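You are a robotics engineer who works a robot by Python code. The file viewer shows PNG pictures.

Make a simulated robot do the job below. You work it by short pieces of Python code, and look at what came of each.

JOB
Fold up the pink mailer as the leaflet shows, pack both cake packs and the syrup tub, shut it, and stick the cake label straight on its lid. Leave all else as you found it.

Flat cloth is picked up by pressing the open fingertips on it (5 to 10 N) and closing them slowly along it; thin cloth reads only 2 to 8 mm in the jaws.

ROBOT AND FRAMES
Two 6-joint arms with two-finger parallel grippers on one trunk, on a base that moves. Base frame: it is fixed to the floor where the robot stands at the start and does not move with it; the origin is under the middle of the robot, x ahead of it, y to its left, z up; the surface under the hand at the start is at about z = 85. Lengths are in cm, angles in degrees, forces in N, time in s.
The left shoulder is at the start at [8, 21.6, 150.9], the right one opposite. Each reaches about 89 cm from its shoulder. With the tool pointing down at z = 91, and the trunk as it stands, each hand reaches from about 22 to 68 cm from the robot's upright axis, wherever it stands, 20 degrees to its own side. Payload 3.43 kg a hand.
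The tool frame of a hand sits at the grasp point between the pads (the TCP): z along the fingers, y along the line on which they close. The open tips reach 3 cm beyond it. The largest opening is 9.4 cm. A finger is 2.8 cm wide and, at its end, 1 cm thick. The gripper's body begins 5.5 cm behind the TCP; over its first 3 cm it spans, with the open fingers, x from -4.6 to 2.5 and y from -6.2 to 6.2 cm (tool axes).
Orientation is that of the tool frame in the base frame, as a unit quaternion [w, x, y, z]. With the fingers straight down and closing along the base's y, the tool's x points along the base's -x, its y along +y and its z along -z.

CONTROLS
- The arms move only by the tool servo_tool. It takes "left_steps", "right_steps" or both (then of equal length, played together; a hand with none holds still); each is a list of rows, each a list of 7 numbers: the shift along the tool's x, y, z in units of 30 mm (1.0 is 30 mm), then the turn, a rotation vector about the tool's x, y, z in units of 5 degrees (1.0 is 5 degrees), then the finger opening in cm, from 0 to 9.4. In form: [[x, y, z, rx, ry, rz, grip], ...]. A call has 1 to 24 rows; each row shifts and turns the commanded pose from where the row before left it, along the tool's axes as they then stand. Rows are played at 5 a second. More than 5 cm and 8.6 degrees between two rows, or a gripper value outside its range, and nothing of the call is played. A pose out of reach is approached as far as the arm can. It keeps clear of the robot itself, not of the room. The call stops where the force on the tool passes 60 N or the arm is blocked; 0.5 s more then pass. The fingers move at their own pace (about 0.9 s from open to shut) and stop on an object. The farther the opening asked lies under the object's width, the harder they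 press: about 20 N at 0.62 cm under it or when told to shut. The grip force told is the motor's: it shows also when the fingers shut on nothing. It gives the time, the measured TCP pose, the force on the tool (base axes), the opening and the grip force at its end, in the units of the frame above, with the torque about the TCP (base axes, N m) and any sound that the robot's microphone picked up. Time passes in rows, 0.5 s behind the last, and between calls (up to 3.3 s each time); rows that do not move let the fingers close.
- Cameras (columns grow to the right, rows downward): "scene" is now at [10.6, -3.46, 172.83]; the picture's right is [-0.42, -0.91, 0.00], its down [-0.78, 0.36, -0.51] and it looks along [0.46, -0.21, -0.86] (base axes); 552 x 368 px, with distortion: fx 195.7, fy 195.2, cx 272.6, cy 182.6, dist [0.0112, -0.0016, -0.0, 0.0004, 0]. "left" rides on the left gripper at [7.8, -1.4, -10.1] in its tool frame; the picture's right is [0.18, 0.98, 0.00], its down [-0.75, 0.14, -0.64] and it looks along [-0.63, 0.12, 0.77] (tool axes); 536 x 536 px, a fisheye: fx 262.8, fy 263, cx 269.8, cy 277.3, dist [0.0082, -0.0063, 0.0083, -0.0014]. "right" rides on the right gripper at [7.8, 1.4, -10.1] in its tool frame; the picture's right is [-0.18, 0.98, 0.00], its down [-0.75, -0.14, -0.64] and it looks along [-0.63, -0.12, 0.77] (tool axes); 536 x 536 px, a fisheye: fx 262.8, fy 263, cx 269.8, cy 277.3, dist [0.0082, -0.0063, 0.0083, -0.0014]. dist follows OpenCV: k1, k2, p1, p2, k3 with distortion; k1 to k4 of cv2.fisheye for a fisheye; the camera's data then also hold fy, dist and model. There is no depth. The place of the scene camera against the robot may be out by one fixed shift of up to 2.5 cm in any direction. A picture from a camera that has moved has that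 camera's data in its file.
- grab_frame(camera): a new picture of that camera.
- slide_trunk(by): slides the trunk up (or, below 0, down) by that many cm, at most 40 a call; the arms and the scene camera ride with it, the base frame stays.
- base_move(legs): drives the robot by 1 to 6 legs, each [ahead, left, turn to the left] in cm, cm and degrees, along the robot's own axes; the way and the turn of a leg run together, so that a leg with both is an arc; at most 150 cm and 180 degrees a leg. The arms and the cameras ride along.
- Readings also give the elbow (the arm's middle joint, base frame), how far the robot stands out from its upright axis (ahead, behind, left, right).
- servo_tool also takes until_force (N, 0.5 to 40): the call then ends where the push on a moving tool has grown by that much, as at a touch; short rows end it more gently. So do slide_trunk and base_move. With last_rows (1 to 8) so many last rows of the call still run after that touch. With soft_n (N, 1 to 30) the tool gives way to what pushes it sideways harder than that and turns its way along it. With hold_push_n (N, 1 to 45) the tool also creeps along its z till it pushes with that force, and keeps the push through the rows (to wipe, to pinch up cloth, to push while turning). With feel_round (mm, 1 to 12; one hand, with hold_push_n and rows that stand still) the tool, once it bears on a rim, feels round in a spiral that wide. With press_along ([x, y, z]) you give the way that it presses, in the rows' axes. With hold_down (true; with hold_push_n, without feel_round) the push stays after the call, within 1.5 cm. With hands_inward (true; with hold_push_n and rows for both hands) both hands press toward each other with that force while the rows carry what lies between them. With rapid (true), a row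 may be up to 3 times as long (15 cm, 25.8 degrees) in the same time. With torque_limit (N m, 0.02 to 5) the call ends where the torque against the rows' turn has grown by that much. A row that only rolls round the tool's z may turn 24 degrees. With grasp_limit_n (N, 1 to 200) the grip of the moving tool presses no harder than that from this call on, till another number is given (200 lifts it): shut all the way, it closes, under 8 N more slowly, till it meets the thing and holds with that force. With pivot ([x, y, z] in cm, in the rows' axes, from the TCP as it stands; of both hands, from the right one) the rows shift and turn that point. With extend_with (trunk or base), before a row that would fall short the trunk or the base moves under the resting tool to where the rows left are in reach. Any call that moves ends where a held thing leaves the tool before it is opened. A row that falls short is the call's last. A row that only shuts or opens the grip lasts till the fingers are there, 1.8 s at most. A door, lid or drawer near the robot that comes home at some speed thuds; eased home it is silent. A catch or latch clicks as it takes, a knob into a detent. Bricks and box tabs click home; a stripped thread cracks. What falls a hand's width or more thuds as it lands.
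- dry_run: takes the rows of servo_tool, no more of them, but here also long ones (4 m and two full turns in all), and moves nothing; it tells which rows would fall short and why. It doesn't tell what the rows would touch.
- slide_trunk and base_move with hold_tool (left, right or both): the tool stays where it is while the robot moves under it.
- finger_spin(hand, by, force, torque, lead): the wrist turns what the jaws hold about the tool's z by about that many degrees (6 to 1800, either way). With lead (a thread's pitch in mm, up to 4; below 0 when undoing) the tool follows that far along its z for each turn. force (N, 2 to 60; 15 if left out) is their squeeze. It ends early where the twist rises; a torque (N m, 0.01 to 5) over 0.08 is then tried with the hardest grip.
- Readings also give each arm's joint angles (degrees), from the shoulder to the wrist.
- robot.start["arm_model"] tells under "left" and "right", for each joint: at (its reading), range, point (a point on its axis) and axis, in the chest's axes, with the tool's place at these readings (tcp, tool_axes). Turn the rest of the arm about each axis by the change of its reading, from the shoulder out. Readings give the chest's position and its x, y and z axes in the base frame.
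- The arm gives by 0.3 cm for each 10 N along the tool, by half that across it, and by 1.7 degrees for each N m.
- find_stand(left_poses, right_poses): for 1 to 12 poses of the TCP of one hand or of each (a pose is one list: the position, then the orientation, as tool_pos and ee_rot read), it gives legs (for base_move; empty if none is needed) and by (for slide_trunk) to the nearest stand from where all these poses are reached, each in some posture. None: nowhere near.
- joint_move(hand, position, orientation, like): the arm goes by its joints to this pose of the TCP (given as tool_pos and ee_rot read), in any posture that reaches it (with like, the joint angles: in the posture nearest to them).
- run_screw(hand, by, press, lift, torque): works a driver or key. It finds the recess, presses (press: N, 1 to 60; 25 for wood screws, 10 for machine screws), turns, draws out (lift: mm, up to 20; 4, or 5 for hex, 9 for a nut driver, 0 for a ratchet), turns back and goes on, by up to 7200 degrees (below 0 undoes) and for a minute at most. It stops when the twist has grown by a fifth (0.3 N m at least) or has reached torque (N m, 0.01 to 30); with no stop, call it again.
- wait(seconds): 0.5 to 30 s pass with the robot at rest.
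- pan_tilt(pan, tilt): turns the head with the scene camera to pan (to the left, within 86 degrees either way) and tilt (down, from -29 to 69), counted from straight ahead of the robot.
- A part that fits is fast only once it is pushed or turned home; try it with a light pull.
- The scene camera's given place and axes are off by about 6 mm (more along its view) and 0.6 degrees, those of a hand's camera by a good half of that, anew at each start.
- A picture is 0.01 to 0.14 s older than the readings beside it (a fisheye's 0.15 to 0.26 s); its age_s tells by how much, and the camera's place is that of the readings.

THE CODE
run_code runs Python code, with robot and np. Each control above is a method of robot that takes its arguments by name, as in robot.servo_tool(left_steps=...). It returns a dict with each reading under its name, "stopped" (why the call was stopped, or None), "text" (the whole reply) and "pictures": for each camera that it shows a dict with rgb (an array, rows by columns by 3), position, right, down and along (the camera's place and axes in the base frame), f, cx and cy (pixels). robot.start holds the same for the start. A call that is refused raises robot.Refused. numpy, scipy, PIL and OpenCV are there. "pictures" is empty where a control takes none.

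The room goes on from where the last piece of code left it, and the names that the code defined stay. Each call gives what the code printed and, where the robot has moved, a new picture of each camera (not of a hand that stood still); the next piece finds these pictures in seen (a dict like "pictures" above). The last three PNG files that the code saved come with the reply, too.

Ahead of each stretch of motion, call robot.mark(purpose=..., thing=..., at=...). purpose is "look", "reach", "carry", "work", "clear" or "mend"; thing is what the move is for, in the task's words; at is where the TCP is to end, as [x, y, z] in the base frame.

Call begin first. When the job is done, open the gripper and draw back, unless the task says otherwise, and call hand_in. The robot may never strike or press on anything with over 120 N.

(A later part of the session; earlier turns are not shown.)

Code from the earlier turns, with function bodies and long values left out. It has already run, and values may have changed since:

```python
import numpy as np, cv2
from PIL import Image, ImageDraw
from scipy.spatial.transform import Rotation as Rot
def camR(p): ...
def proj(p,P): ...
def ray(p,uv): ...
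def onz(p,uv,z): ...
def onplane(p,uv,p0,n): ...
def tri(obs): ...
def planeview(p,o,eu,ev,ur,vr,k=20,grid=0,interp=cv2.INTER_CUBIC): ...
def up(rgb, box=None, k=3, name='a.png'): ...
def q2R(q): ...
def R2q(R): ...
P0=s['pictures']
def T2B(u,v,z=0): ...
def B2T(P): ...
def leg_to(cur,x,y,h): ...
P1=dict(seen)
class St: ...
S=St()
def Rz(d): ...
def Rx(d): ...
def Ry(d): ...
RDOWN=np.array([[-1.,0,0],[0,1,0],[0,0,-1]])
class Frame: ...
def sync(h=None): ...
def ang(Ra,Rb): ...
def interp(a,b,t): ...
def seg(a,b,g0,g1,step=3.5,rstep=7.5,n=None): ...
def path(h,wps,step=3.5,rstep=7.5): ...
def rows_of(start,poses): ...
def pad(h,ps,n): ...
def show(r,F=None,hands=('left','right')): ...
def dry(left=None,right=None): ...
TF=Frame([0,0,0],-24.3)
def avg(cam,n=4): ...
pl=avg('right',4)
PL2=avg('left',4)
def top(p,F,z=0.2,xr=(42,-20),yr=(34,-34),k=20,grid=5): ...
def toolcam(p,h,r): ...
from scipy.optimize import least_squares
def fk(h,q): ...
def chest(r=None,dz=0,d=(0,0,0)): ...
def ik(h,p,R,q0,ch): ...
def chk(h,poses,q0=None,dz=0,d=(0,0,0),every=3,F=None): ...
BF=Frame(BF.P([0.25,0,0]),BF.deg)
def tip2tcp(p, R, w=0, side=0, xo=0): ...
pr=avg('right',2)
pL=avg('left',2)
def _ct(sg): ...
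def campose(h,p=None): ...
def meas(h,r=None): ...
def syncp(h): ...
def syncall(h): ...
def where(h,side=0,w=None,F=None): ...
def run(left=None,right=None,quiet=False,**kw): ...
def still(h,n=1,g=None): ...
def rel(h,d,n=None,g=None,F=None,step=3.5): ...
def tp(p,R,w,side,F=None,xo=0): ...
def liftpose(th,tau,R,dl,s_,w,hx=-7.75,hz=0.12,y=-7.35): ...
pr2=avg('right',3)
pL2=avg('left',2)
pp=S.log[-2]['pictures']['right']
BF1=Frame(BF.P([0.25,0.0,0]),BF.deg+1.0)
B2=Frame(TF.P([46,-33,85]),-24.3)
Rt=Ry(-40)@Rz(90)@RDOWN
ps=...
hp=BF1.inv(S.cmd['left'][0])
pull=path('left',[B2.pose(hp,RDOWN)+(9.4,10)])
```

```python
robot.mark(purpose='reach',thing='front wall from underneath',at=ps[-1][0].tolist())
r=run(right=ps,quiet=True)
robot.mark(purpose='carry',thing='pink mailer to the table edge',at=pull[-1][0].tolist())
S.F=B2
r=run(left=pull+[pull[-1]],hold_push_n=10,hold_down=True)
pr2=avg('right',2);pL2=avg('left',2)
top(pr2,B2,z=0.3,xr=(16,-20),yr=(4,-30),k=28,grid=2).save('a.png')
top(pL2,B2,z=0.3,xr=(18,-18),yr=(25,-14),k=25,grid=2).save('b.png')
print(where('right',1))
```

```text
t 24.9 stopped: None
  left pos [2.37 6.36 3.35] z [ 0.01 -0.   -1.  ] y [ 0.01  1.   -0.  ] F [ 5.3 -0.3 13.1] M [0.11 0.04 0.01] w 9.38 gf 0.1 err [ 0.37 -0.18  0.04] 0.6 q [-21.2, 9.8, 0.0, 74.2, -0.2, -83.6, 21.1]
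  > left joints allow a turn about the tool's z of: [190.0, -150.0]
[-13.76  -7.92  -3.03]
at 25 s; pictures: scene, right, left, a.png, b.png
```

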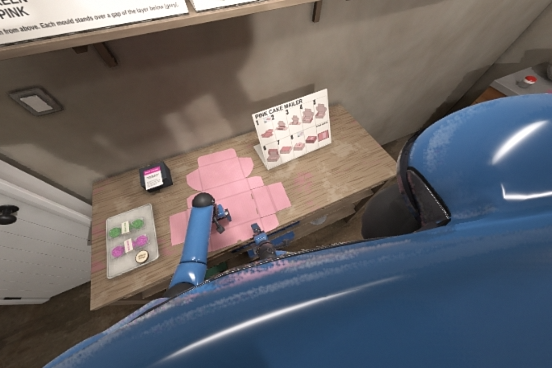

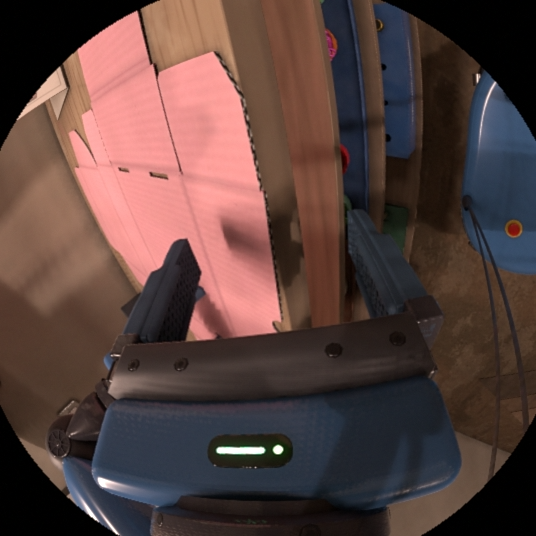

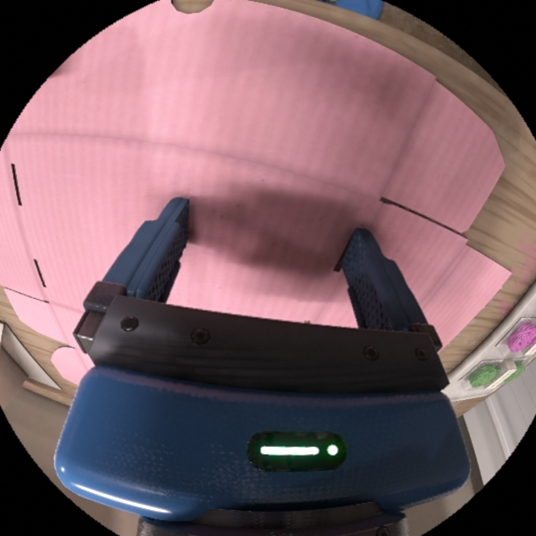

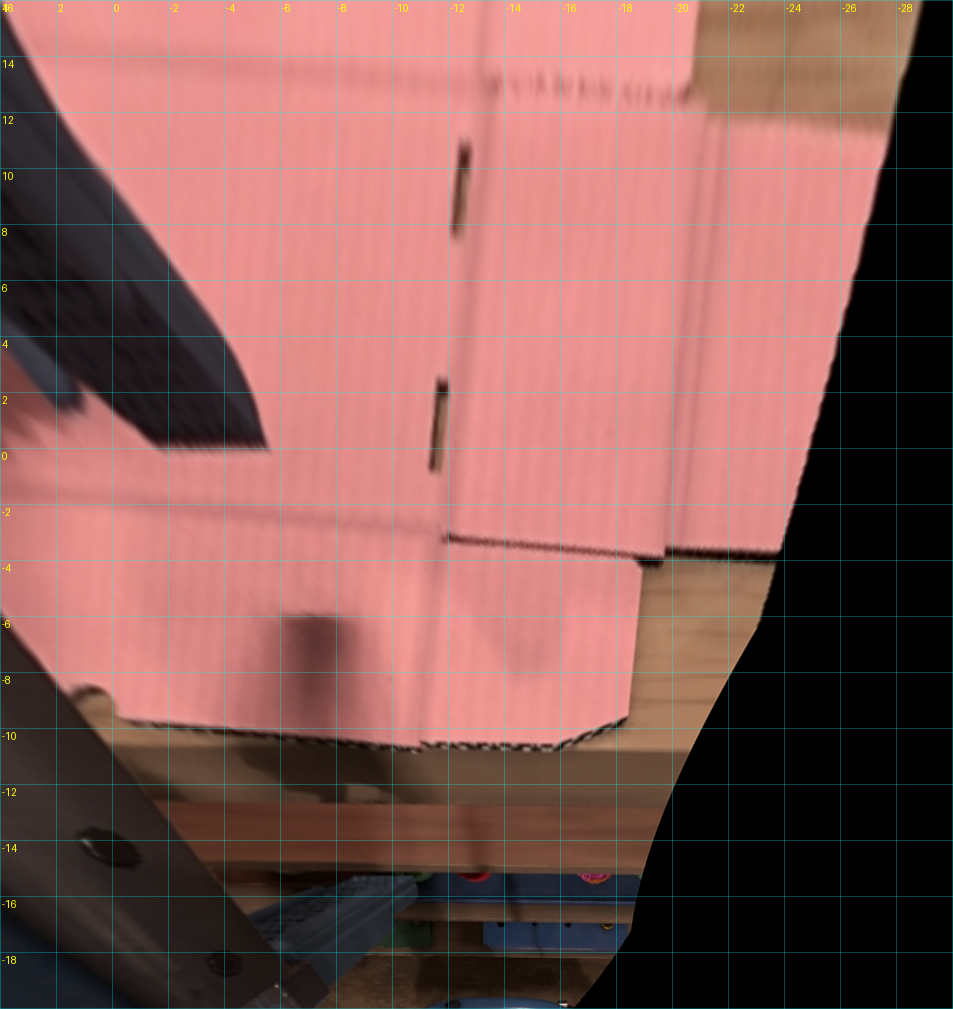

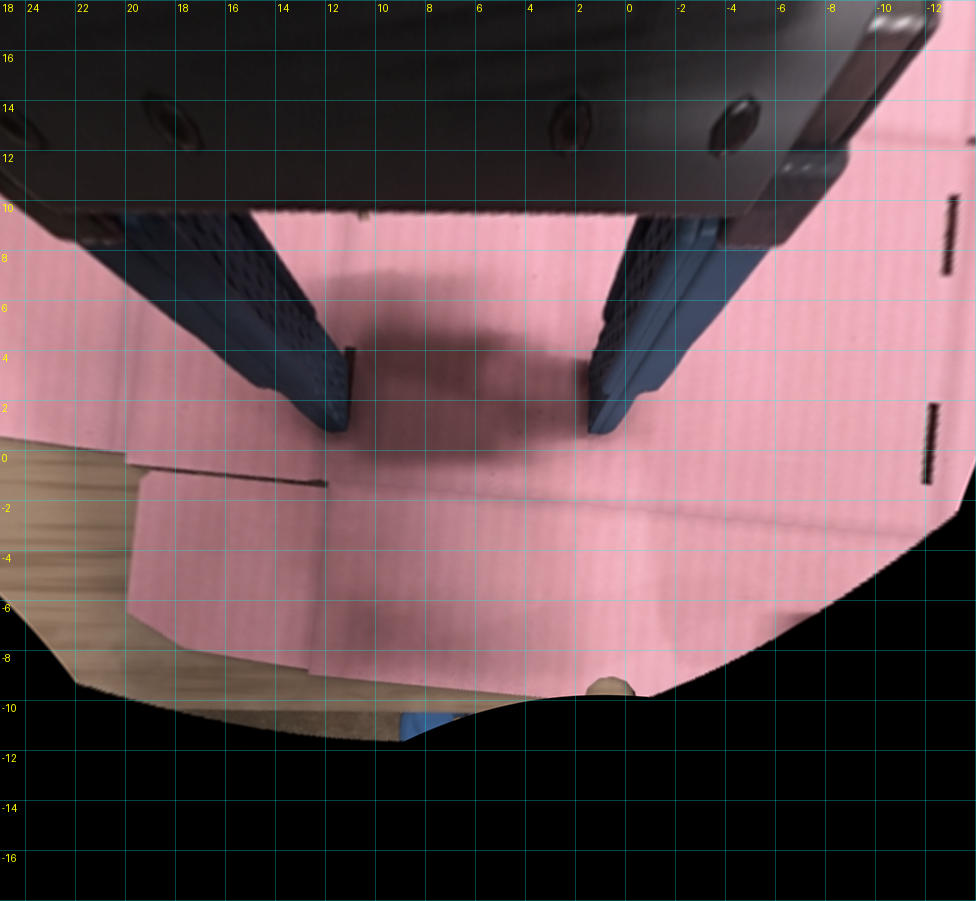

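```python
def gridcrop(rgb,c,rad=14,k=14,gamma=0.6):
    x0,y0=int(c[0])-rad,int(c[1])-rad
    a=(255*(rgb[y0:y0+2*rad,x0:x0+2*rad]/255.)**gamma).astype(np.uint8)
    im=Image.fromarray(a).resize((2*rad*k,2*rad*k),Image.BICUBIC);d=ImageDraw.Draw(im,'RGBA')
    for i in range(0,2*rad):
        if (x0+i)%5==0: d.line([((i+.5)*k,0),((i+.5)*k,im.height)],fill=(0,255,255,90));d.text(((i+.5)*k+2,2),str(x0+i),fill=(255,255,0,255))
        if (y0+i)%5==0: d.line([(0,(i+.5)*k),(im.width,(i+.5)*k)],fill=(0,255,255,90));d.text((2,(i+.5)*k+2),str(y0+i),fill=(255,255,0,255))
    return im
def mosaic(ims,nc,name):
    w,h=max(i.width for i in ims),max(i.height for i in ims);nr=-(-len(ims)//nc)
    M=Image.new('RGB',(w*nc,h*nr))
    for i,m in enumerate(ims): M.paste(m,((i%nc)*w,(i//nc)*h))
    M.save(name)
ims=[]
for h,p in (('left',PL2),('right',pl)):
    t,R=campose(h,p)
    for y in (-4.7,4.7):
        for x in (1.4,-1.4):
            uv=proj(p,t+R@np.array([x,y,3]));print(h,x,y,uv.round(1))
            ims.append(gridcrop((p if h=='left' else P1['right'])['rgb'],uv))
mosaic(ims,4,'a.png')
```

```text
left 1.4 -4.7 [190.6 203.1]
left -1.4 -4.7 [189.6 244.8]
left 1.4 4.7 [352.5 230.5]
left -1.4 4.7 [337.3 267.3]
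right 1.4 -4.7 [187.1 230.5]
right -1.4 -4.7 [202.3 267.3]
right 1.4 4.7 [349.  203.1]
right -1.4 4.7 [350.  244.8]
at 25 s; pictures: a.png
```

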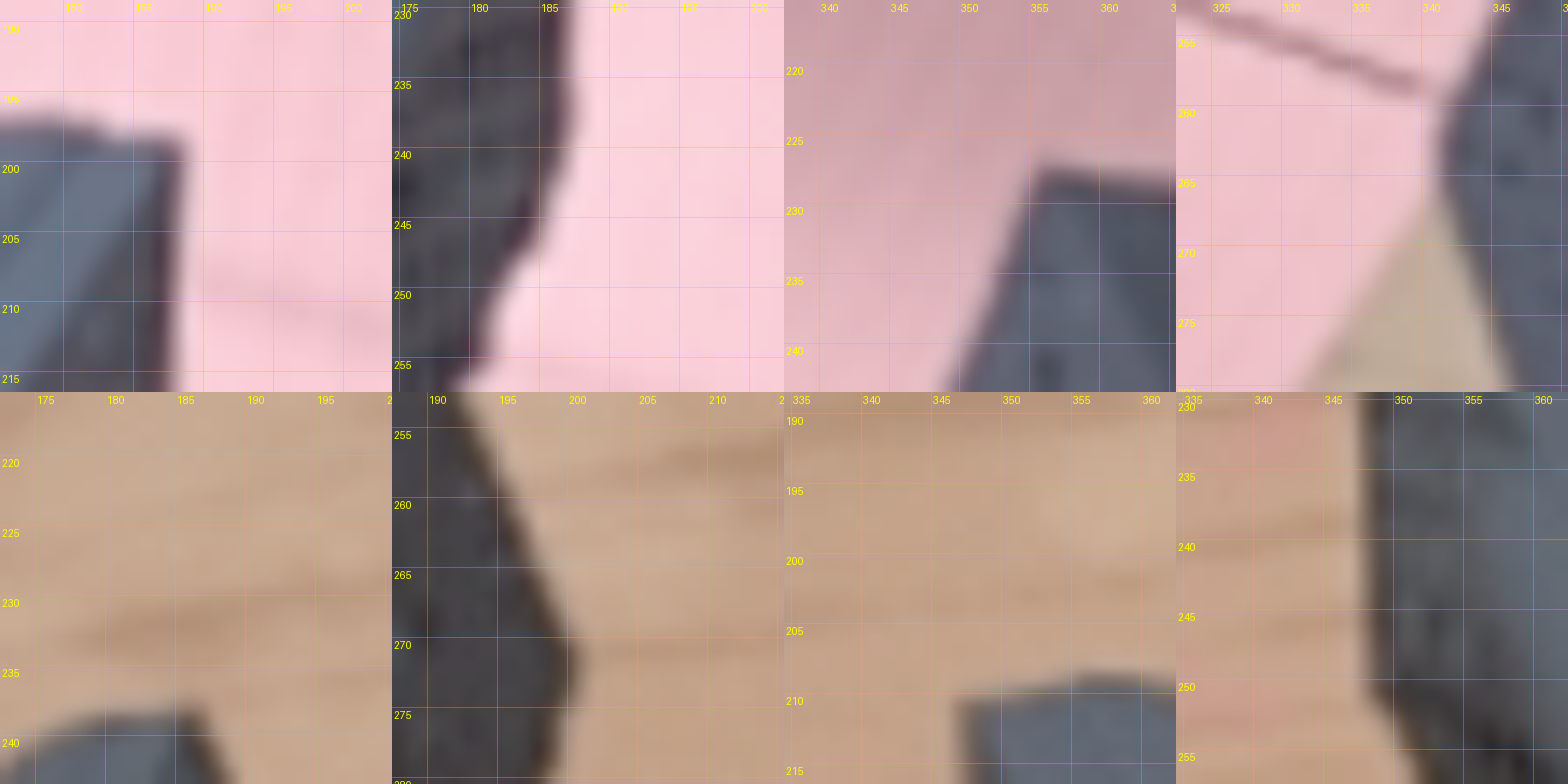

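```python
BF0=Frame(TF.P([55.8,-34.35,85]),-34.4)
OB=[]
def addo(h,p,F,k,x0,y0,items,z=0.2,sg=0.6):
    for nm,(c,r_) in items.items(): OB.append((h,p,nm,proj(p,F.P([x0-r_/k,y0-c/k,z])),sg))
addo('left',PL2,BF0,20,42,34,{'s++':(445.5,754.5),'s-+':(444.5,923),'s+-':(915.5,757),'s--':(915,925),'e-+':(288,1120),'e+-':(1074,562),'e++':(291,562),'i-+':(109,986),'i+-':(1252,696),'n-+':(678,1135)})
addo('right',P1['right'],BF0,20,42,34,{'s++':(465,757),'s+-':(921,754),'s--':(920,918),'e--':(1076,1108),'i--':(1252,979),'i+-':(1253,690),'n-+':(690,1126),'e++':(314,566)},sg=1.5)
addo('right',P0['right'],BF0,20,42,34,{'s++':(447,744),'s-+':(446,910),'s+-':(912.5,742),'s--':(913,909),'e-+':(293,1104),'e++':(295,553),'e+-':(1069,548),'i++':(117,686),'i+-':(1249,680),'n-+':(679,1118)})
addo('right',pr,BF,30,10,15,{'s+-':(782,171),'s--':(783,421),'e--':(1015,711),'n-+':(440,732)},sg=1.0)
addo('left',pL,BF,30,18,25,{'s-+':(394.5,670),'s+-':(1102,418),'s++':(397,417)},sg=1.0)
addo('left',P0['left'],Frame([0,0,85],-24.3),14,100,35,{'i-+':(567,650),'i++':(603,449)})
FT={'left':[(1,-1,188.8,198.5),(-1,-1,187.6,239.5),(1,1,355.6,227.2),(-1,1,341,263)],'right':[(1,-1,187.2,237.8),(-1,-1,201,271.5),(1,1,346.8,210.3),(-1,1,347.9,250.5)]}
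def corr(p,c):
    q=dict(p);R=camR(p).T;q['position']=np.asarray(p['position'])+R@c[:3];R2=R@Rot.from_rotvec(np.radians(c[3:6])).as_matrix()
    q['right'],q['down'],q['along']=R2.T;return q
def res(x,pr_=False):
    cal={'left':x[:6],'right':x[6:12]};F=Frame(BF0.P([x[12],x[13],0]),BF0.deg+x[14])
    d={'s':x[15:17],'e':x[17:19],'i':x[19:21],'n':(x[21],0)};out=[]
    for h,p,nm,uv,sg in OB:
        X=[d[nm[0]][0]*(1 if nm[1]=='+' else -1),d[nm[0]][1]*(1 if nm[2]=='+' else -1),0.27]
        e=proj(corr(p,cal[h]),F.P(X))-uv;out+=list(e/sg)
        if pr_: print(h,nm,e.round(1),end='; ')
    for h,p in (('left',PL2),('right',pl)):
        t,R=campose(h,p)
        for a,b,u,v in FT[h]:
            e=proj(corr(p,cal[h]),t+R@np.array([a*x[22],b*(4.7+x[24]),x[23]]))-[u,v];out+=list(e/1.0)
            if pr_: print(h,'f',e.round(1),end='; ')
    out+=list(x[:12]/0.25)+[(x[22]-1.4)/0.05,(x[23]-3)/0.08,x[24]/0.05]
    return np.array(out)
x0=np.r_[np.zeros(15),4.2,11.7,13.9,19.5,7.3,28.5,14.6,1.4,3,0]
sol=least_squares(res,x0,loss='soft_l1');print(sol.x.round(2),sol.cost);res(sol.x,True)
CAL={'left':sol.x[:6],'right':sol.x[6:12],'scene':np.zeros(6)}
```

```text
[-6.000e-02  1.400e-01  3.000e-01 -1.400e-01  2.000e-02 -1.200e-01
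  3.000e-02 -4.200e-01 -4.700e-01 -5.200e-01  1.900e-01  2.500e-01
  3.000e-01  5.000e-02 -1.300e-01  4.180e+00  1.165e+01  1.391e+01
  1.940e+01  7.300e+00  2.835e+01  1.463e+01  1.360e+00  3.010e+00
  8.000e-02] 17.608562348265465
left s++ [-0.1 -0.4]; left s-+ [-0.2 -0.4]; left s+- [ 0.2 -0.1]; left s-- [ 0.3 -0.3]; left e-+ [-0.2  0.3]; left e+- [ 0.7 -0.1]; left e++ [-0.5  0.5]; left i-+ [-0.1  0.3]; left i+- [ 0.3 -0.1]; left n-+ [-0.5 -0.2]; right s++ [-0.9  0.7]; right s+- [-0.9  0.6]; right s-- [-0.7  0.6]; right e-- [0.9 0.4]; right i-- [0.2 1. ]; right i+- [0.1 0.2]; right n-+ [-0.5  1.2]; right e++ [-1.   0.2]; right s++ [ 0.2 -0.1]; right s-+ [-0.  -0.2]; right s+- [0.1 0. ]; right s-- [0.1 0. ]; right e-+ [0.3 0.3]; right e++ [ 0.4 -0.1]; right e+- [0.3 0.2]; right i++ [-0.2  0.1]; right i+- [-0.   0.5]; right n-+ [ 0.1 -0.1]; right s+- [-1.1 -0.2]; right s-- [-0.7 -0. ]; right e-- [ 0.  -0.3]; right n-+ [-0.1  0.3]; left s-+ [ 0.1 -1.5]; left s+- [-1.  -1.3]; left s++ [ 0.4 -0.4]; left i-+ [0.  0.4]; left i++ [-0.1  0.6]; left f [0.2 0.3]; left f [0.4 0.8]; left f [0.3 0.4]; left f [-0.4  1.1]; right f [-0.4 -0.4]; right f [ 0.5 -0. ]; right f [-0.1 -0.1]; right f [-0.3 -1.5];
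at 25 s; pictures: none, as the robot has not moved
```

```python
open('box.py','w').write('''
def pic(cam,n=2): 
    p=corr(avg(cam,n),CAL[cam]);return p
def HT(axis,pt,deg):
    R=Rot.from_rotvec(np.radians(deg)*np.array(axis,float)).as_matrix();T=np.eye(4);T[:3,:3]=R;pt=np.array(pt,float);T[:3,3]=pt-R@pt;return T
HZ=0.15
def model(a,z=0.27):
    g=lambda k:a.get(k,0.);P={}
    def put(n,T,pts): 
        X=np.array([[x,y,z,1] for x,y in pts]);P[n]=(X@T.T)[:,:3]
    I=np.eye(4);put('base',I,[(-7.8,-12.2),(7.8,-12.2),(7.8,12.2),(-7.8,12.2)])
    Tf=HT([0,1,0],[-7.8,0,HZ],g('f'));Tb=HT([0,-1,0],[7.8,0,HZ],g('b'))
    put('f',Tf,[(-7.8,-11.95),(-15.6,-11.95),(-15.6,-1.05),(-14.6,0),(-15.6,1.05),(-15.6,11.95),(-7.8,11.95)])
    put('b',Tb,[(7.8,-11.95),(15.7,-11.95),(15.7,11.95),(7.8,11.95)])
    Tl=Tb@HT([0,-1,0],[15.7,0,HZ],g('lid'));put('lid',Tl,[(15.7,-11.05),(31,-11.05),(31,11.05),(15.7,11.05)])
    Tt=Tl@HT([0,-1,0],[31,0,HZ],g('t'));put('t',Tt,[(31,-10.6),(37,-10.6),(38,-10),(38.4,-9),(38.4,9),(38,10),(37,10.6),(31,10.6)])
    for s,n in ((1,'L'),(-1,'R')):
        for sx,T,m in ((-1,Tf,'ef'),(1,Tb,'eb')):
            put(m+n,T@HT([s,0,0],[0,s*11.95,HZ],g(m+n)),[(sx*x,s*y) for x,y in [(8.15,11.95),(8.15,19),(8.5,19.4),(13.9,19.4),(15.1,17.1),(15.4,11.95)]])
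        To=HT([s,0,0],[0,s*12.2,HZ],g('o'+n));put('o'+n,To,[(-8,s*12.2),(-8,s*20.1),(8,s*20.1),(8,s*12.2)])
        Tr=To@HT([s,0,0],[0,s*20.1,HZ],a.get('r'+n,g('i'+n)/2));put('r'+n,Tr,[(-7.6,s*20.1),(-7.6,s*20.8),(7.6,s*20.8),(7.6,s*20.1)])
        Ti=Tr@HT([s,0,0],[0,s*20.8,HZ],g('i'+n)-a.get('r'+n,g('i'+n)/2));put('i'+n,Ti,[(-7.6,s*20.8),(-7.3,s*28.35),(7.3,s*28.35),(7.6,s*20.8)])
        put('d'+n,Tl@HT([s,0,0],[0,s*11.05,HZ],g('d'+n)),[(x,s*y) for x,y in [(15.9,11.05),(16.6,13),(18.2,14.9),(20.5,16.6),(23,17.9),(28.1,17.9),(30.4,11.05)]])
        for sx in (1,-1): put('s%d'%sx+n,I,[(sx*x,s*y) for x,y in [(2.55,11.42),(5.8,11.42),(5.8,11.88),(2.55,11.88)]])
    return P
def overlay(p,F,a,name=None,k=2.5,box=None,skip=(),extra=None,gamma=1):
    rgb=(255*(p['rgb']/255.)**gamma).astype(np.uint8)
    box=box or (0,0,rgb.shape[1],rgb.shape[0]);im=Image.fromarray(rgb).crop(box);im=im.resize((int(im.width*k),int(im.height*k)),Image.BICUBIC);d=ImageDraw.Draw(im,'RGBA')
    Ps={n:X for n,X in model(a).items() if n not in skip} if a is not None else {}
    if extra: Ps.update(extra)
    for n,X in Ps.items():
        X=np.vstack([X,X[:1]]);X=np.vstack([np.linspace(X[i],X[i+1],8) for i in range(len(X)-1)])
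        uv=(proj(p,F.P(X))-box[:2]+0.5)*k;d.line([tuple(x) for x in uv],fill=(0,255,255,150),width=1)
    if name: im.save(name)
    return im
def fitframe(pts,F0):
    """pts: (picture,uv,modelpoint)"""
    def f(x):
        F=Frame(F0.P([x[0],x[1],0]),F0.deg+x[2]);return np.concatenate([proj(p,F.P(X))-np.asarray(uv) for p,uv,X in pts])
    s=least_squares(f,np.zeros(3));print('frame shift',s.x.round(2),'res',s.fun.round(1))
    return Frame(F0.P([s.x[0],s.x[1],0]),F0.deg+s.x[2])
def slot(p,F,sx,sy,rad=1.6):
    c=np.array([sx*4.18,sy*11.65,0.27]);k=20
    im=np.array(planeview(p,F.P(c),F.R[:,0],F.R[:,1],(-1.7-rad,1.7+rad),(-rad,rad),k=k)).astype(float)
    v=im[...,0];bg=cv2.medianBlur(v.astype(np.uint8),31).astype(float);m=(v<bg*0.85).astype(np.uint8)
    n,lab,st,cen=cv2.connectedComponentsWithStats(m)
    best=min([i for i in range(1,n) if st[i,4]>150],key=lambda i:abs(st[i,2]-66)+abs(st[i,3]-12),default=None)
    if best is None: return None
    X=c+[cen[best][0]/k-1.7-rad,cen[best][1]/k-rad,0]
    print('slot',sx,sy,(X-c).round(2),st[best,2:4]/k)
    return (p,proj(p,F.P(X)),c)
''')
exec(open('box.py').read())
BFa=Frame(BF0.P([0.3,0.05,0]),BF0.deg-0.13)
Fc=Frame(B2.P([5.7,-0.7,0]),B2.deg-5.1)
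pr2=pic('right');pL2=pic('left');ps2=pic('scene')
Fc=fitframe([slot(pr2,Fc,-1,-1),slot(pr2,Fc,1,-1),slot(pL2,Fc,-1,-1),slot(pL2,Fc,1,-1),(pL2,proj(avg('left',1),B2.P([-1.36,11.9,0.3])),[-8.07,12.0,0.27])],Fc)
print(TF.inv(Fc.o),Fc.deg-TF.deg)
overlay(pr2,Fc,{},'a.png',k=3,box=(0,0,380,360));overlay(pL2,Fc,{},'b.png',k=2.5,box=(0,0,536,400));overlay(ps2,Fc,{},'c.png',k=8,box=(150,130,310,270));
```

```text
slot -1 -1 [ 0.05 -0.16  0.  ] [3.45 0.6 ]
slot 1 -1 [ 0.02 -0.18  0.  ] [3.45 0.55]
slot -1 -1 [ 0.11 -0.15  0.  ] [3.35 0.55]
slot 1 -1 [ 0.1  -0.22  0.  ] [3.35 0.55]
frame shift [ 0.15 -0.17 -0.29] res [-0.2  0.2 -0.2 -0.1  0.  -0.2  0.2 -0.  -0.1 -0. ]
[ 51.83741033 -33.87871512  85.        ] -5.393097813255913
at 25 s; pictures: a.png, b.png, c.png
```

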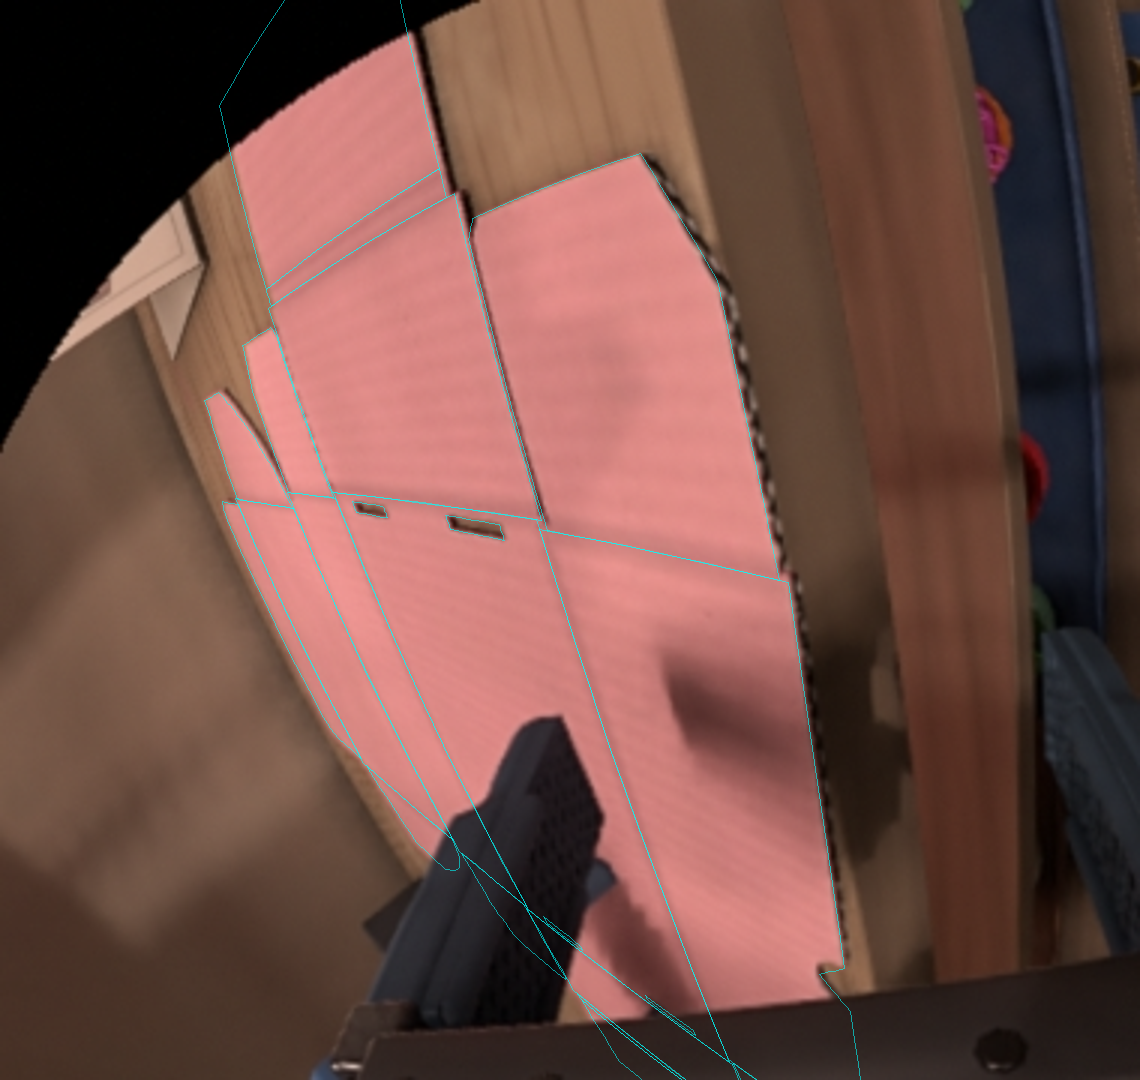

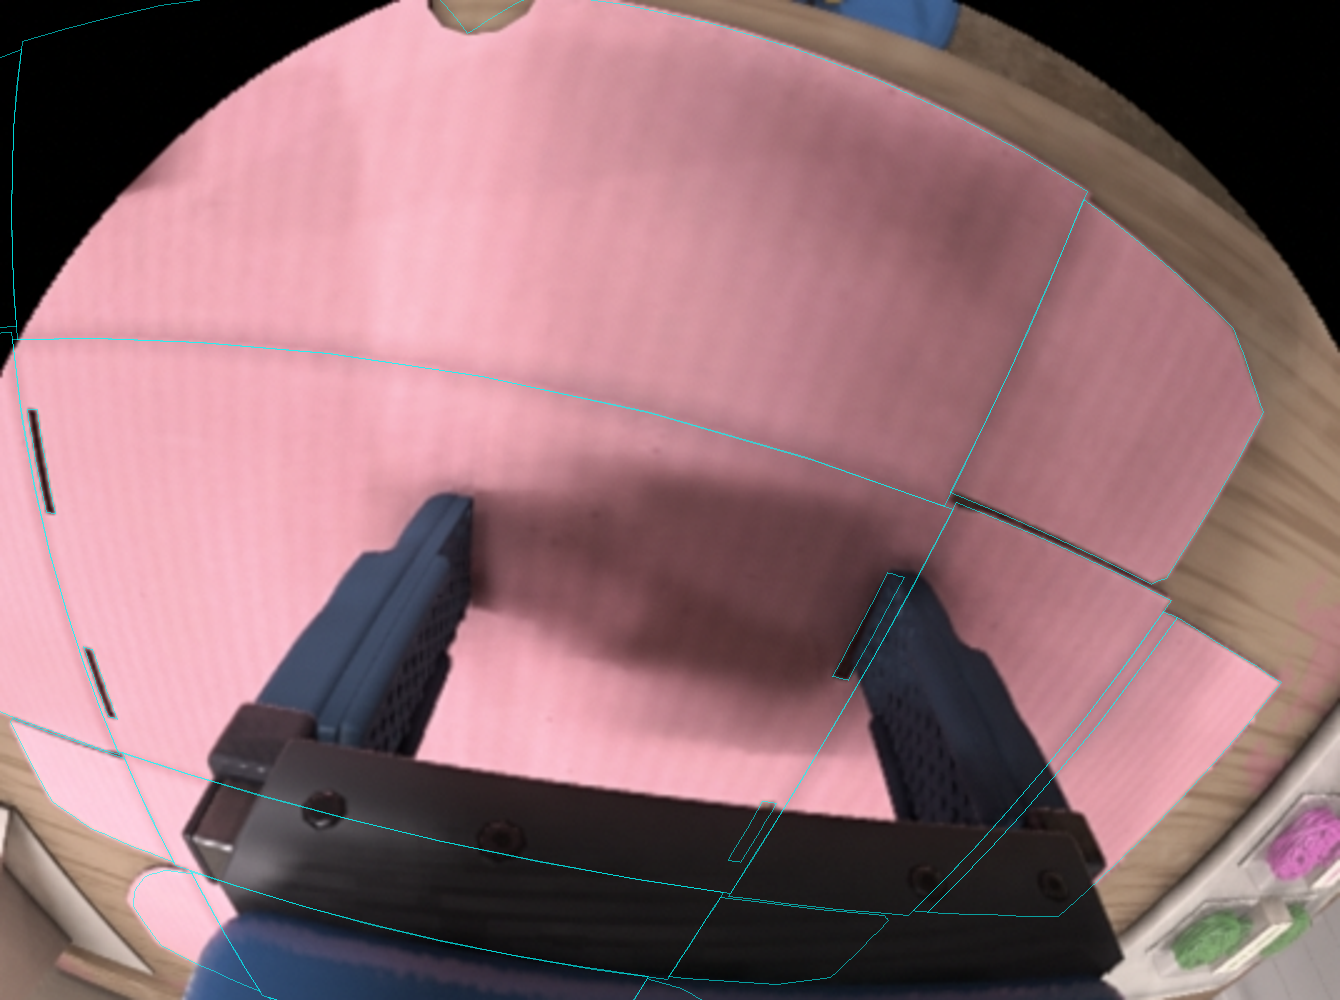

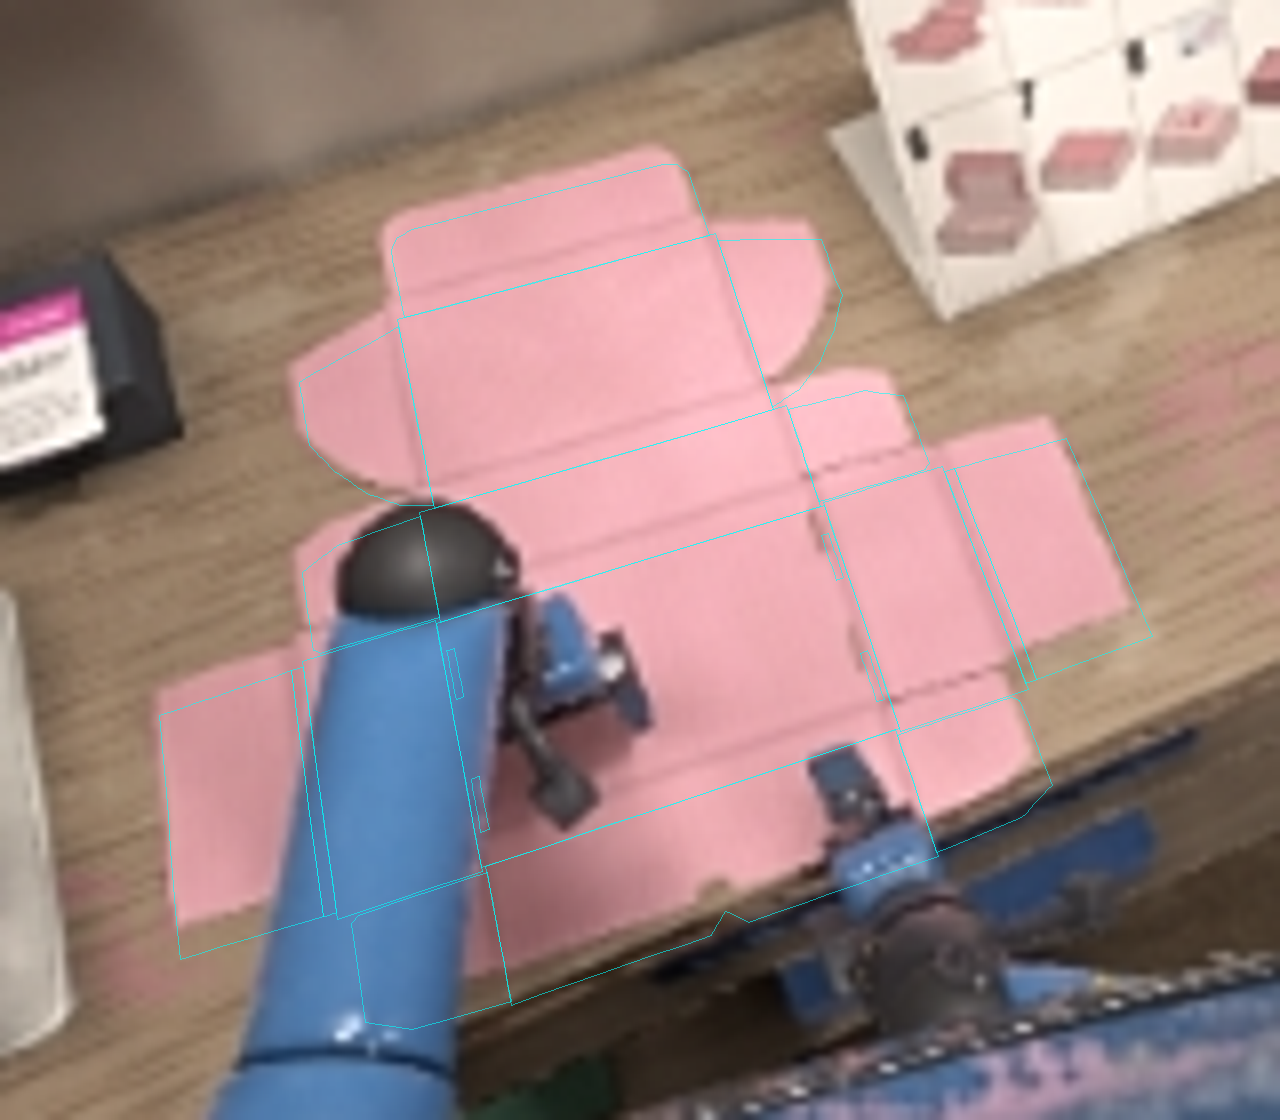

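```python
raw=avg('scene',2)
pts=[((157,690),(7.3,28.35)),((177,925),(-7.3,28.35)),((1049,417),(7.3,-28.35)),((1132,605),(-7.3,-28.35)),((714,880),(-14.6,0)),((1037,753),(-13.9,-19.4)),((807,221),(28.1,-17.9)),((289,366),(28.1,17.9)),((806,478),(8.07,-12.1)),((887,700),(-8.07,-12.1))]
SO=[(raw,np.array(c)/8+[150,130]-0.5,Fc.P([x,y,0.27])) for c,(x,y) in pts]
for c,(x,y) in [((435,408),(7.3,28.35)),((418,526),(-7.3,28.35)),((866,318),(28.1,-17.9)),((547,277),(28.1,17.9)),((525,371),(13.9,19.4)),((499,595),(-13.9,19.4))]:
    SO.append((P0['scene'],np.array(c)/5+[200,90]-0.5,BFa.P([x,y,0.27])))
f=lambda c:np.r_[np.concatenate([(proj(corr(p,c),X)-uv)/0.3 for p,uv,X in SO]),c[:3]/1.5,c[3:]/0.4]
so=least_squares(f,np.zeros(6),loss='soft_l1');print(so.x.round(2),(so.fun*0.3).round(1));CAL['scene']=so.x
for c in [(668,0),(712,240),(872,985)]:
    print(TF.inv(onz(pr2,np.array(c)/3-0.5,85)))
for c in [(1250,190),(1030,66),(840,12)]:
    print(TF.inv(onz(pL2,np.array(c)/2.5-0.5,85)))
print([TF.inv(Fc.P([-15.6,y,0])).round(2) for y in (-12,-8,0)])
```

```text
[ 0.96  1.67 -1.4   0.07  0.04  0.32] [-0.2 -0.  -0.   0.2  0.1 -0.3  0.3  0.2 -0.  -0.4 -0.2 -0.1  0.1 -0.
  0.5 -0.3  0.3 -0.  -0.3  0.4  0.3  0.1 -0.2  0.1 -0.9 -0.4  0.1 -0.1
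 -0.1 -0.   0.1  1.1  0.2  0.3 -0.3  0.1  0.   0.2]
[ 35.10905847 -54.19253779  85.        ]
[ 35.3935354  -50.15593716  85.        ]
[ 35.60932359 -32.84495497  85.        ]
[ 35.00652865 -16.13239591  85.        ]
[ 35.32107139 -22.31392075  85.        ]
[ 35.72723346 -26.09668732  85.        ]
[array([ 35.18, -44.36,  85.  ]), array([ 35.55, -40.38,  85.  ]), array([ 36.31, -32.41,  85.  ])]
at 25 s; pictures: none, as the robot has not moved
```

```python
syncp('left');S.F=TF
Rl0=S.cmd['left'][1]
p1=Fc.P([5,5.5,3.32]);pc=S.cmd['left'][0]
RL=Fc.R@RDOWN
ps=path('left',[(pc+[0,0,1.0],Rl0,9.4,1),(p1+[0,0,0.7],RL,9.4,3),(p1+[0,0,0.1],RL,9.4,1)])
robot.mark(purpose='mend',thing='new hold on the pink mailer',at=p1.tolist())
r=run(left=ps)
```

```text
t 26.2 stopped: None
  left pos [ 57.08 -28.74  88.22] z [ 0. -0. -1.] y [ 0.1  1.  -0. ] F [-2.2  0.5 10.6] M [0.06 0.02 0.12] w 9.39 gf 0.0 err [-0.25  0.14 -0.2 ] 0.2 q [-19.7, 28.9, 0.0, 45.3, 0.0, -74.2, 14.5]
  > left joints allow a turn about the tool's z of: [180.0, -150.0]
at 26 s; pictures: scene, left
```

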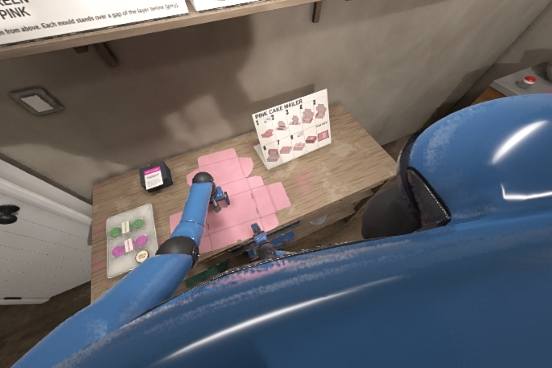

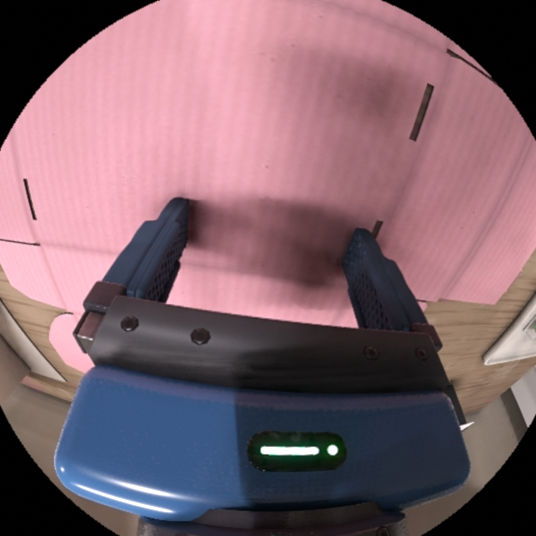

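```python
syncp('left')
pc=TF.inv(S.cmd['left'][0])
tg=TF.pose([pc[0]-7,-27.7,pc[2]],RDOWN)
ps=still('left',2)+path('left',[tg+(9.4,10)])
robot.mark(purpose='carry',thing='pink mailer to the table edge',at=tg[0].tolist())
r=run(left=ps+ps[-1:],hold_push_n=20,hold_down=True)
pr2=pic('right');pL2=pic('left')
top(pr2,B2,z=0.27,xr=(16,-20),yr=(4,-30),k=25,grid=2).save('a.png')
top(pL2,B2,z=0.27,xr=(18,-18),yr=(25,-14),k=25,grid=2).save('b.png')
```

```text
t 29.3 stopped: None
  left pos [ 50.64 -27.87  88.26] z [ 0.01  0.   -1.  ] y [0.01 1.   0.  ] F [ 5.8 -0.5 15.2] M [ 0.1  -0.01 -0.11] w 9.35 gf 0.1 err [ 0.49 -0.17  0.06] 0.8 q [-21.5, 14.3, 0.0, 68.1, -0.2, -81.8, 21.3]
  > left joints allow a turn about the tool's z of: [190.0, -150.0]
at 29 s; pictures: scene, left, a.png, b.png
```

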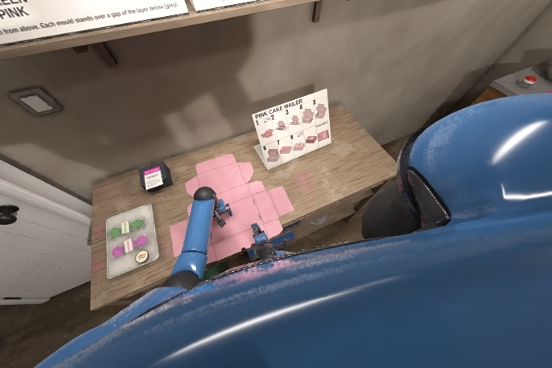

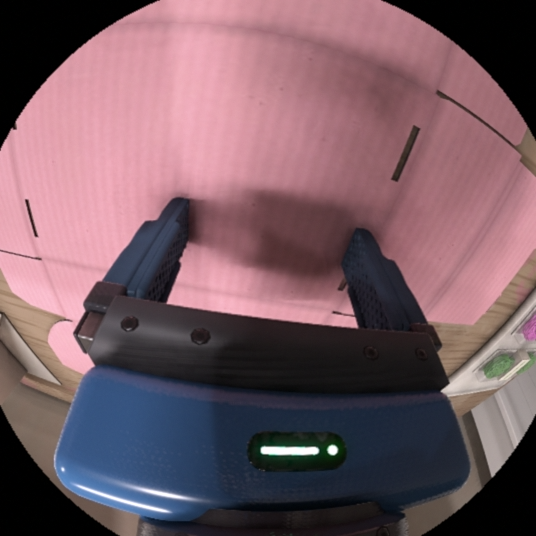

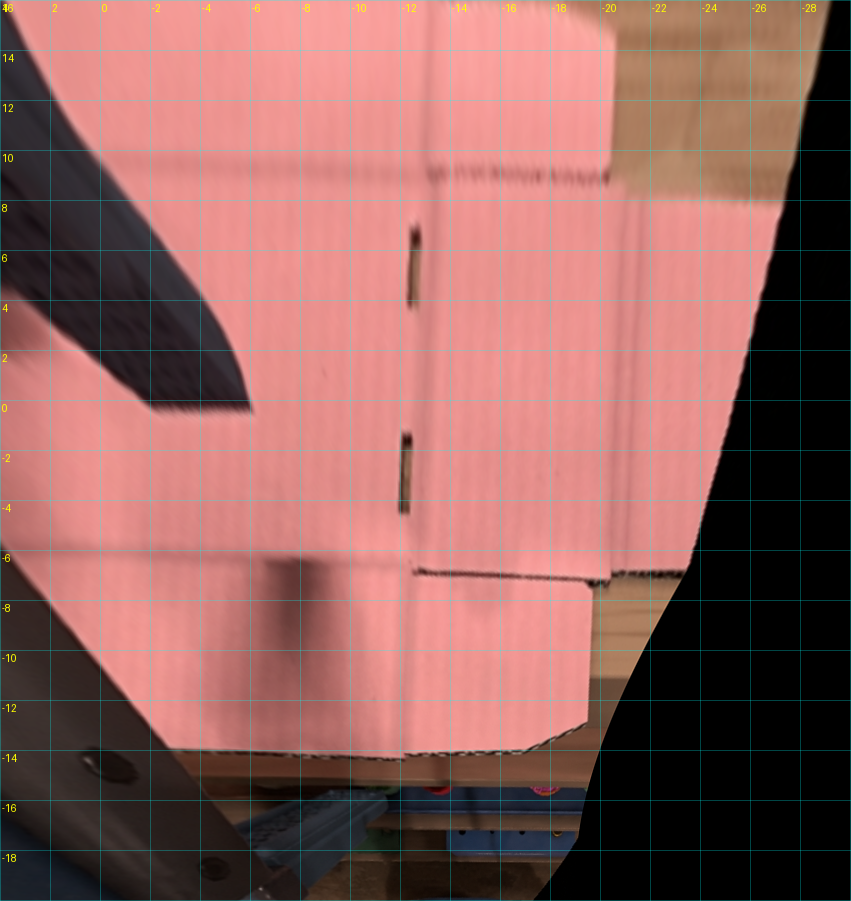

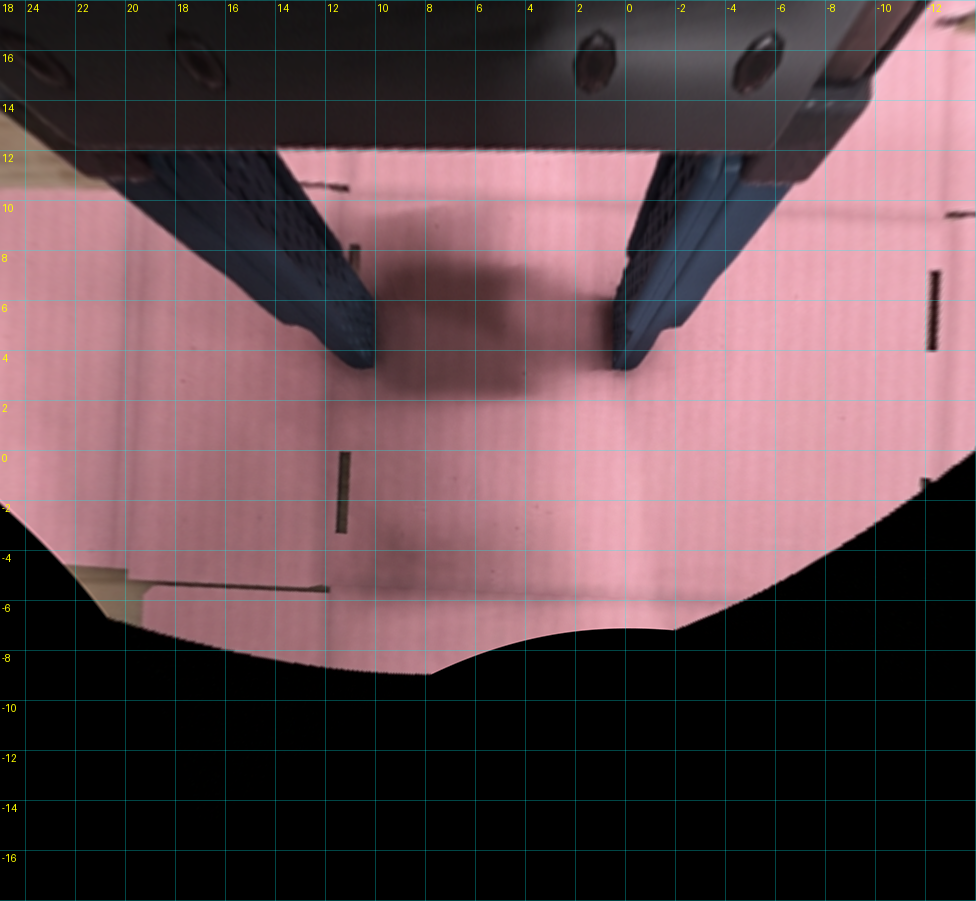

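```python
Fc=Frame(B2.P([1.9,-0.5,0]),B2.deg-2.8)
Fc=fitframe([slot(pL2,Fc,-1,1),slot(pL2,Fc,1,-1),slot(pr2,Fc,-1,-1),slot(pr2,Fc,1,-1)],Fc);S.F=Fc
syncp('right')
def liftF(th,tau,s_,w,y=-7.6,R=7.8,F=None):
    Rt=Ry(-tau)@Rz(90)@RDOWN;t=np.radians(th)
    d=np.array([-np.cos(t),0,np.sin(t)]);n=np.array([-np.sin(t),0,-np.cos(t)])
    o=np.array([-7.8,y,0.2])+0.2*n
    p=o+R*d+s_*Rt[:,2] if th+tau<=90 else o+(R-s_)*d
    return tp(p,Rt,w,1,F or Fc)
ps=[liftF(-4,40,2.2,7)]+[liftF(t,40,2.2,w) for t,w in [(4,6),(12,5),(20,4.5),(28,4.5),(35,4.5)]]
ps+=ps[-1:]*4
fut=[liftF(t,40,2.2,4.5) for t in range(45,130,10)]
chk('right',ps+fut);dry(right=ps+fut)
robot.mark(purpose='work',thing='fold up the front wall',at=ps[-1][0].tolist())
r=run(right=ps)
def mf(h,r=None): 
    r=r or S.r; return np.round(S.F.R.T@np.array(r.get(h+'_mean force',r[h+'_ft_force'])),2)
print(mf('right'),mf('left'),where('right',1))
overlay(pic('right'),Fc,{'f':35},'a.png',k=2.5,box=(0,0,536,400));
```

```text
slot -1 1 [ 0.05 -0.04  0.  ] [3.3  0.55]
slot 1 -1 [0.08 0.02 0.  ] [3.3 0.6]
slot -1 -1 [-0.07 -0.27  0.  ] [3.35 0.55]
slot 1 -1 [-0.13 -0.21  0.  ] [3.45 0.55]
frame shift [ 0.07 -0.1   0.11] res [-1.1 -0.5 -1.   0.  -0.5  1.9 -0.4  1. ]
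0 [-53. -23.  95. -40. -55. -16.] e0.00 mg43 dq3 elb [-43. -32.  31.] wr [-27.  -8.  18.] 
3 [-54. -25. 101. -39. -59. -17.] e0.00 mg41 dq2 elb [-43. -33.  31.] wr [-27.  -8.  20.] 
6 [-52. -25. 105. -37. -60. -22.] e0.00 mg41 dq0 elb [-44. -33.  31.] wr [-26.  -8.  22.] 
9 [-52. -25. 105. -37. -60. -22.] e0.00 mg41 dq0 elb [-44. -33.  31.] wr [-26.  -8.  22.] 
12 [-46. -23. 108. -34. -61. -31.] e0.00 mg39 dq2 elb [-44. -31.  31.] wr [-24.  -8.  25.] 
15 [-41. -20. 107. -31. -60. -37.] e0.00 mg40 dq2 elb [-44. -29.  31.] wr [-21.  -8.  25.] 
18 [-36. -17. 103. -29. -57. -41.] e0.00 mg44 dq2 elb [-43. -27.  30.] wr [-18.  -8.  24.] 
every row is in reach
t 31.4 stopped: None
  right pos [-13.33  -7.64   6.65] z [ 0.64  0.   -0.77] y [-0.77 -0.   -0.64] F [-4.4 -2.2 -2. ] M [-0.05  0.08  0.07] w 4.58 gf 2.3 err [-0.23 -0.04  0.08] 0.6 q [-52.0, -24.9, 0.0, 105.3, -36.6, -60.3, -22.8]
  > right joints allow a turn about the tool's z of: [190.0, -150.0]
[-4.62 -1.85 -2.12] [ 6.44  0.42 20.03] [-13.14  -7.7    2.84]
at 31 s; pictures: scene, right, a.png
```

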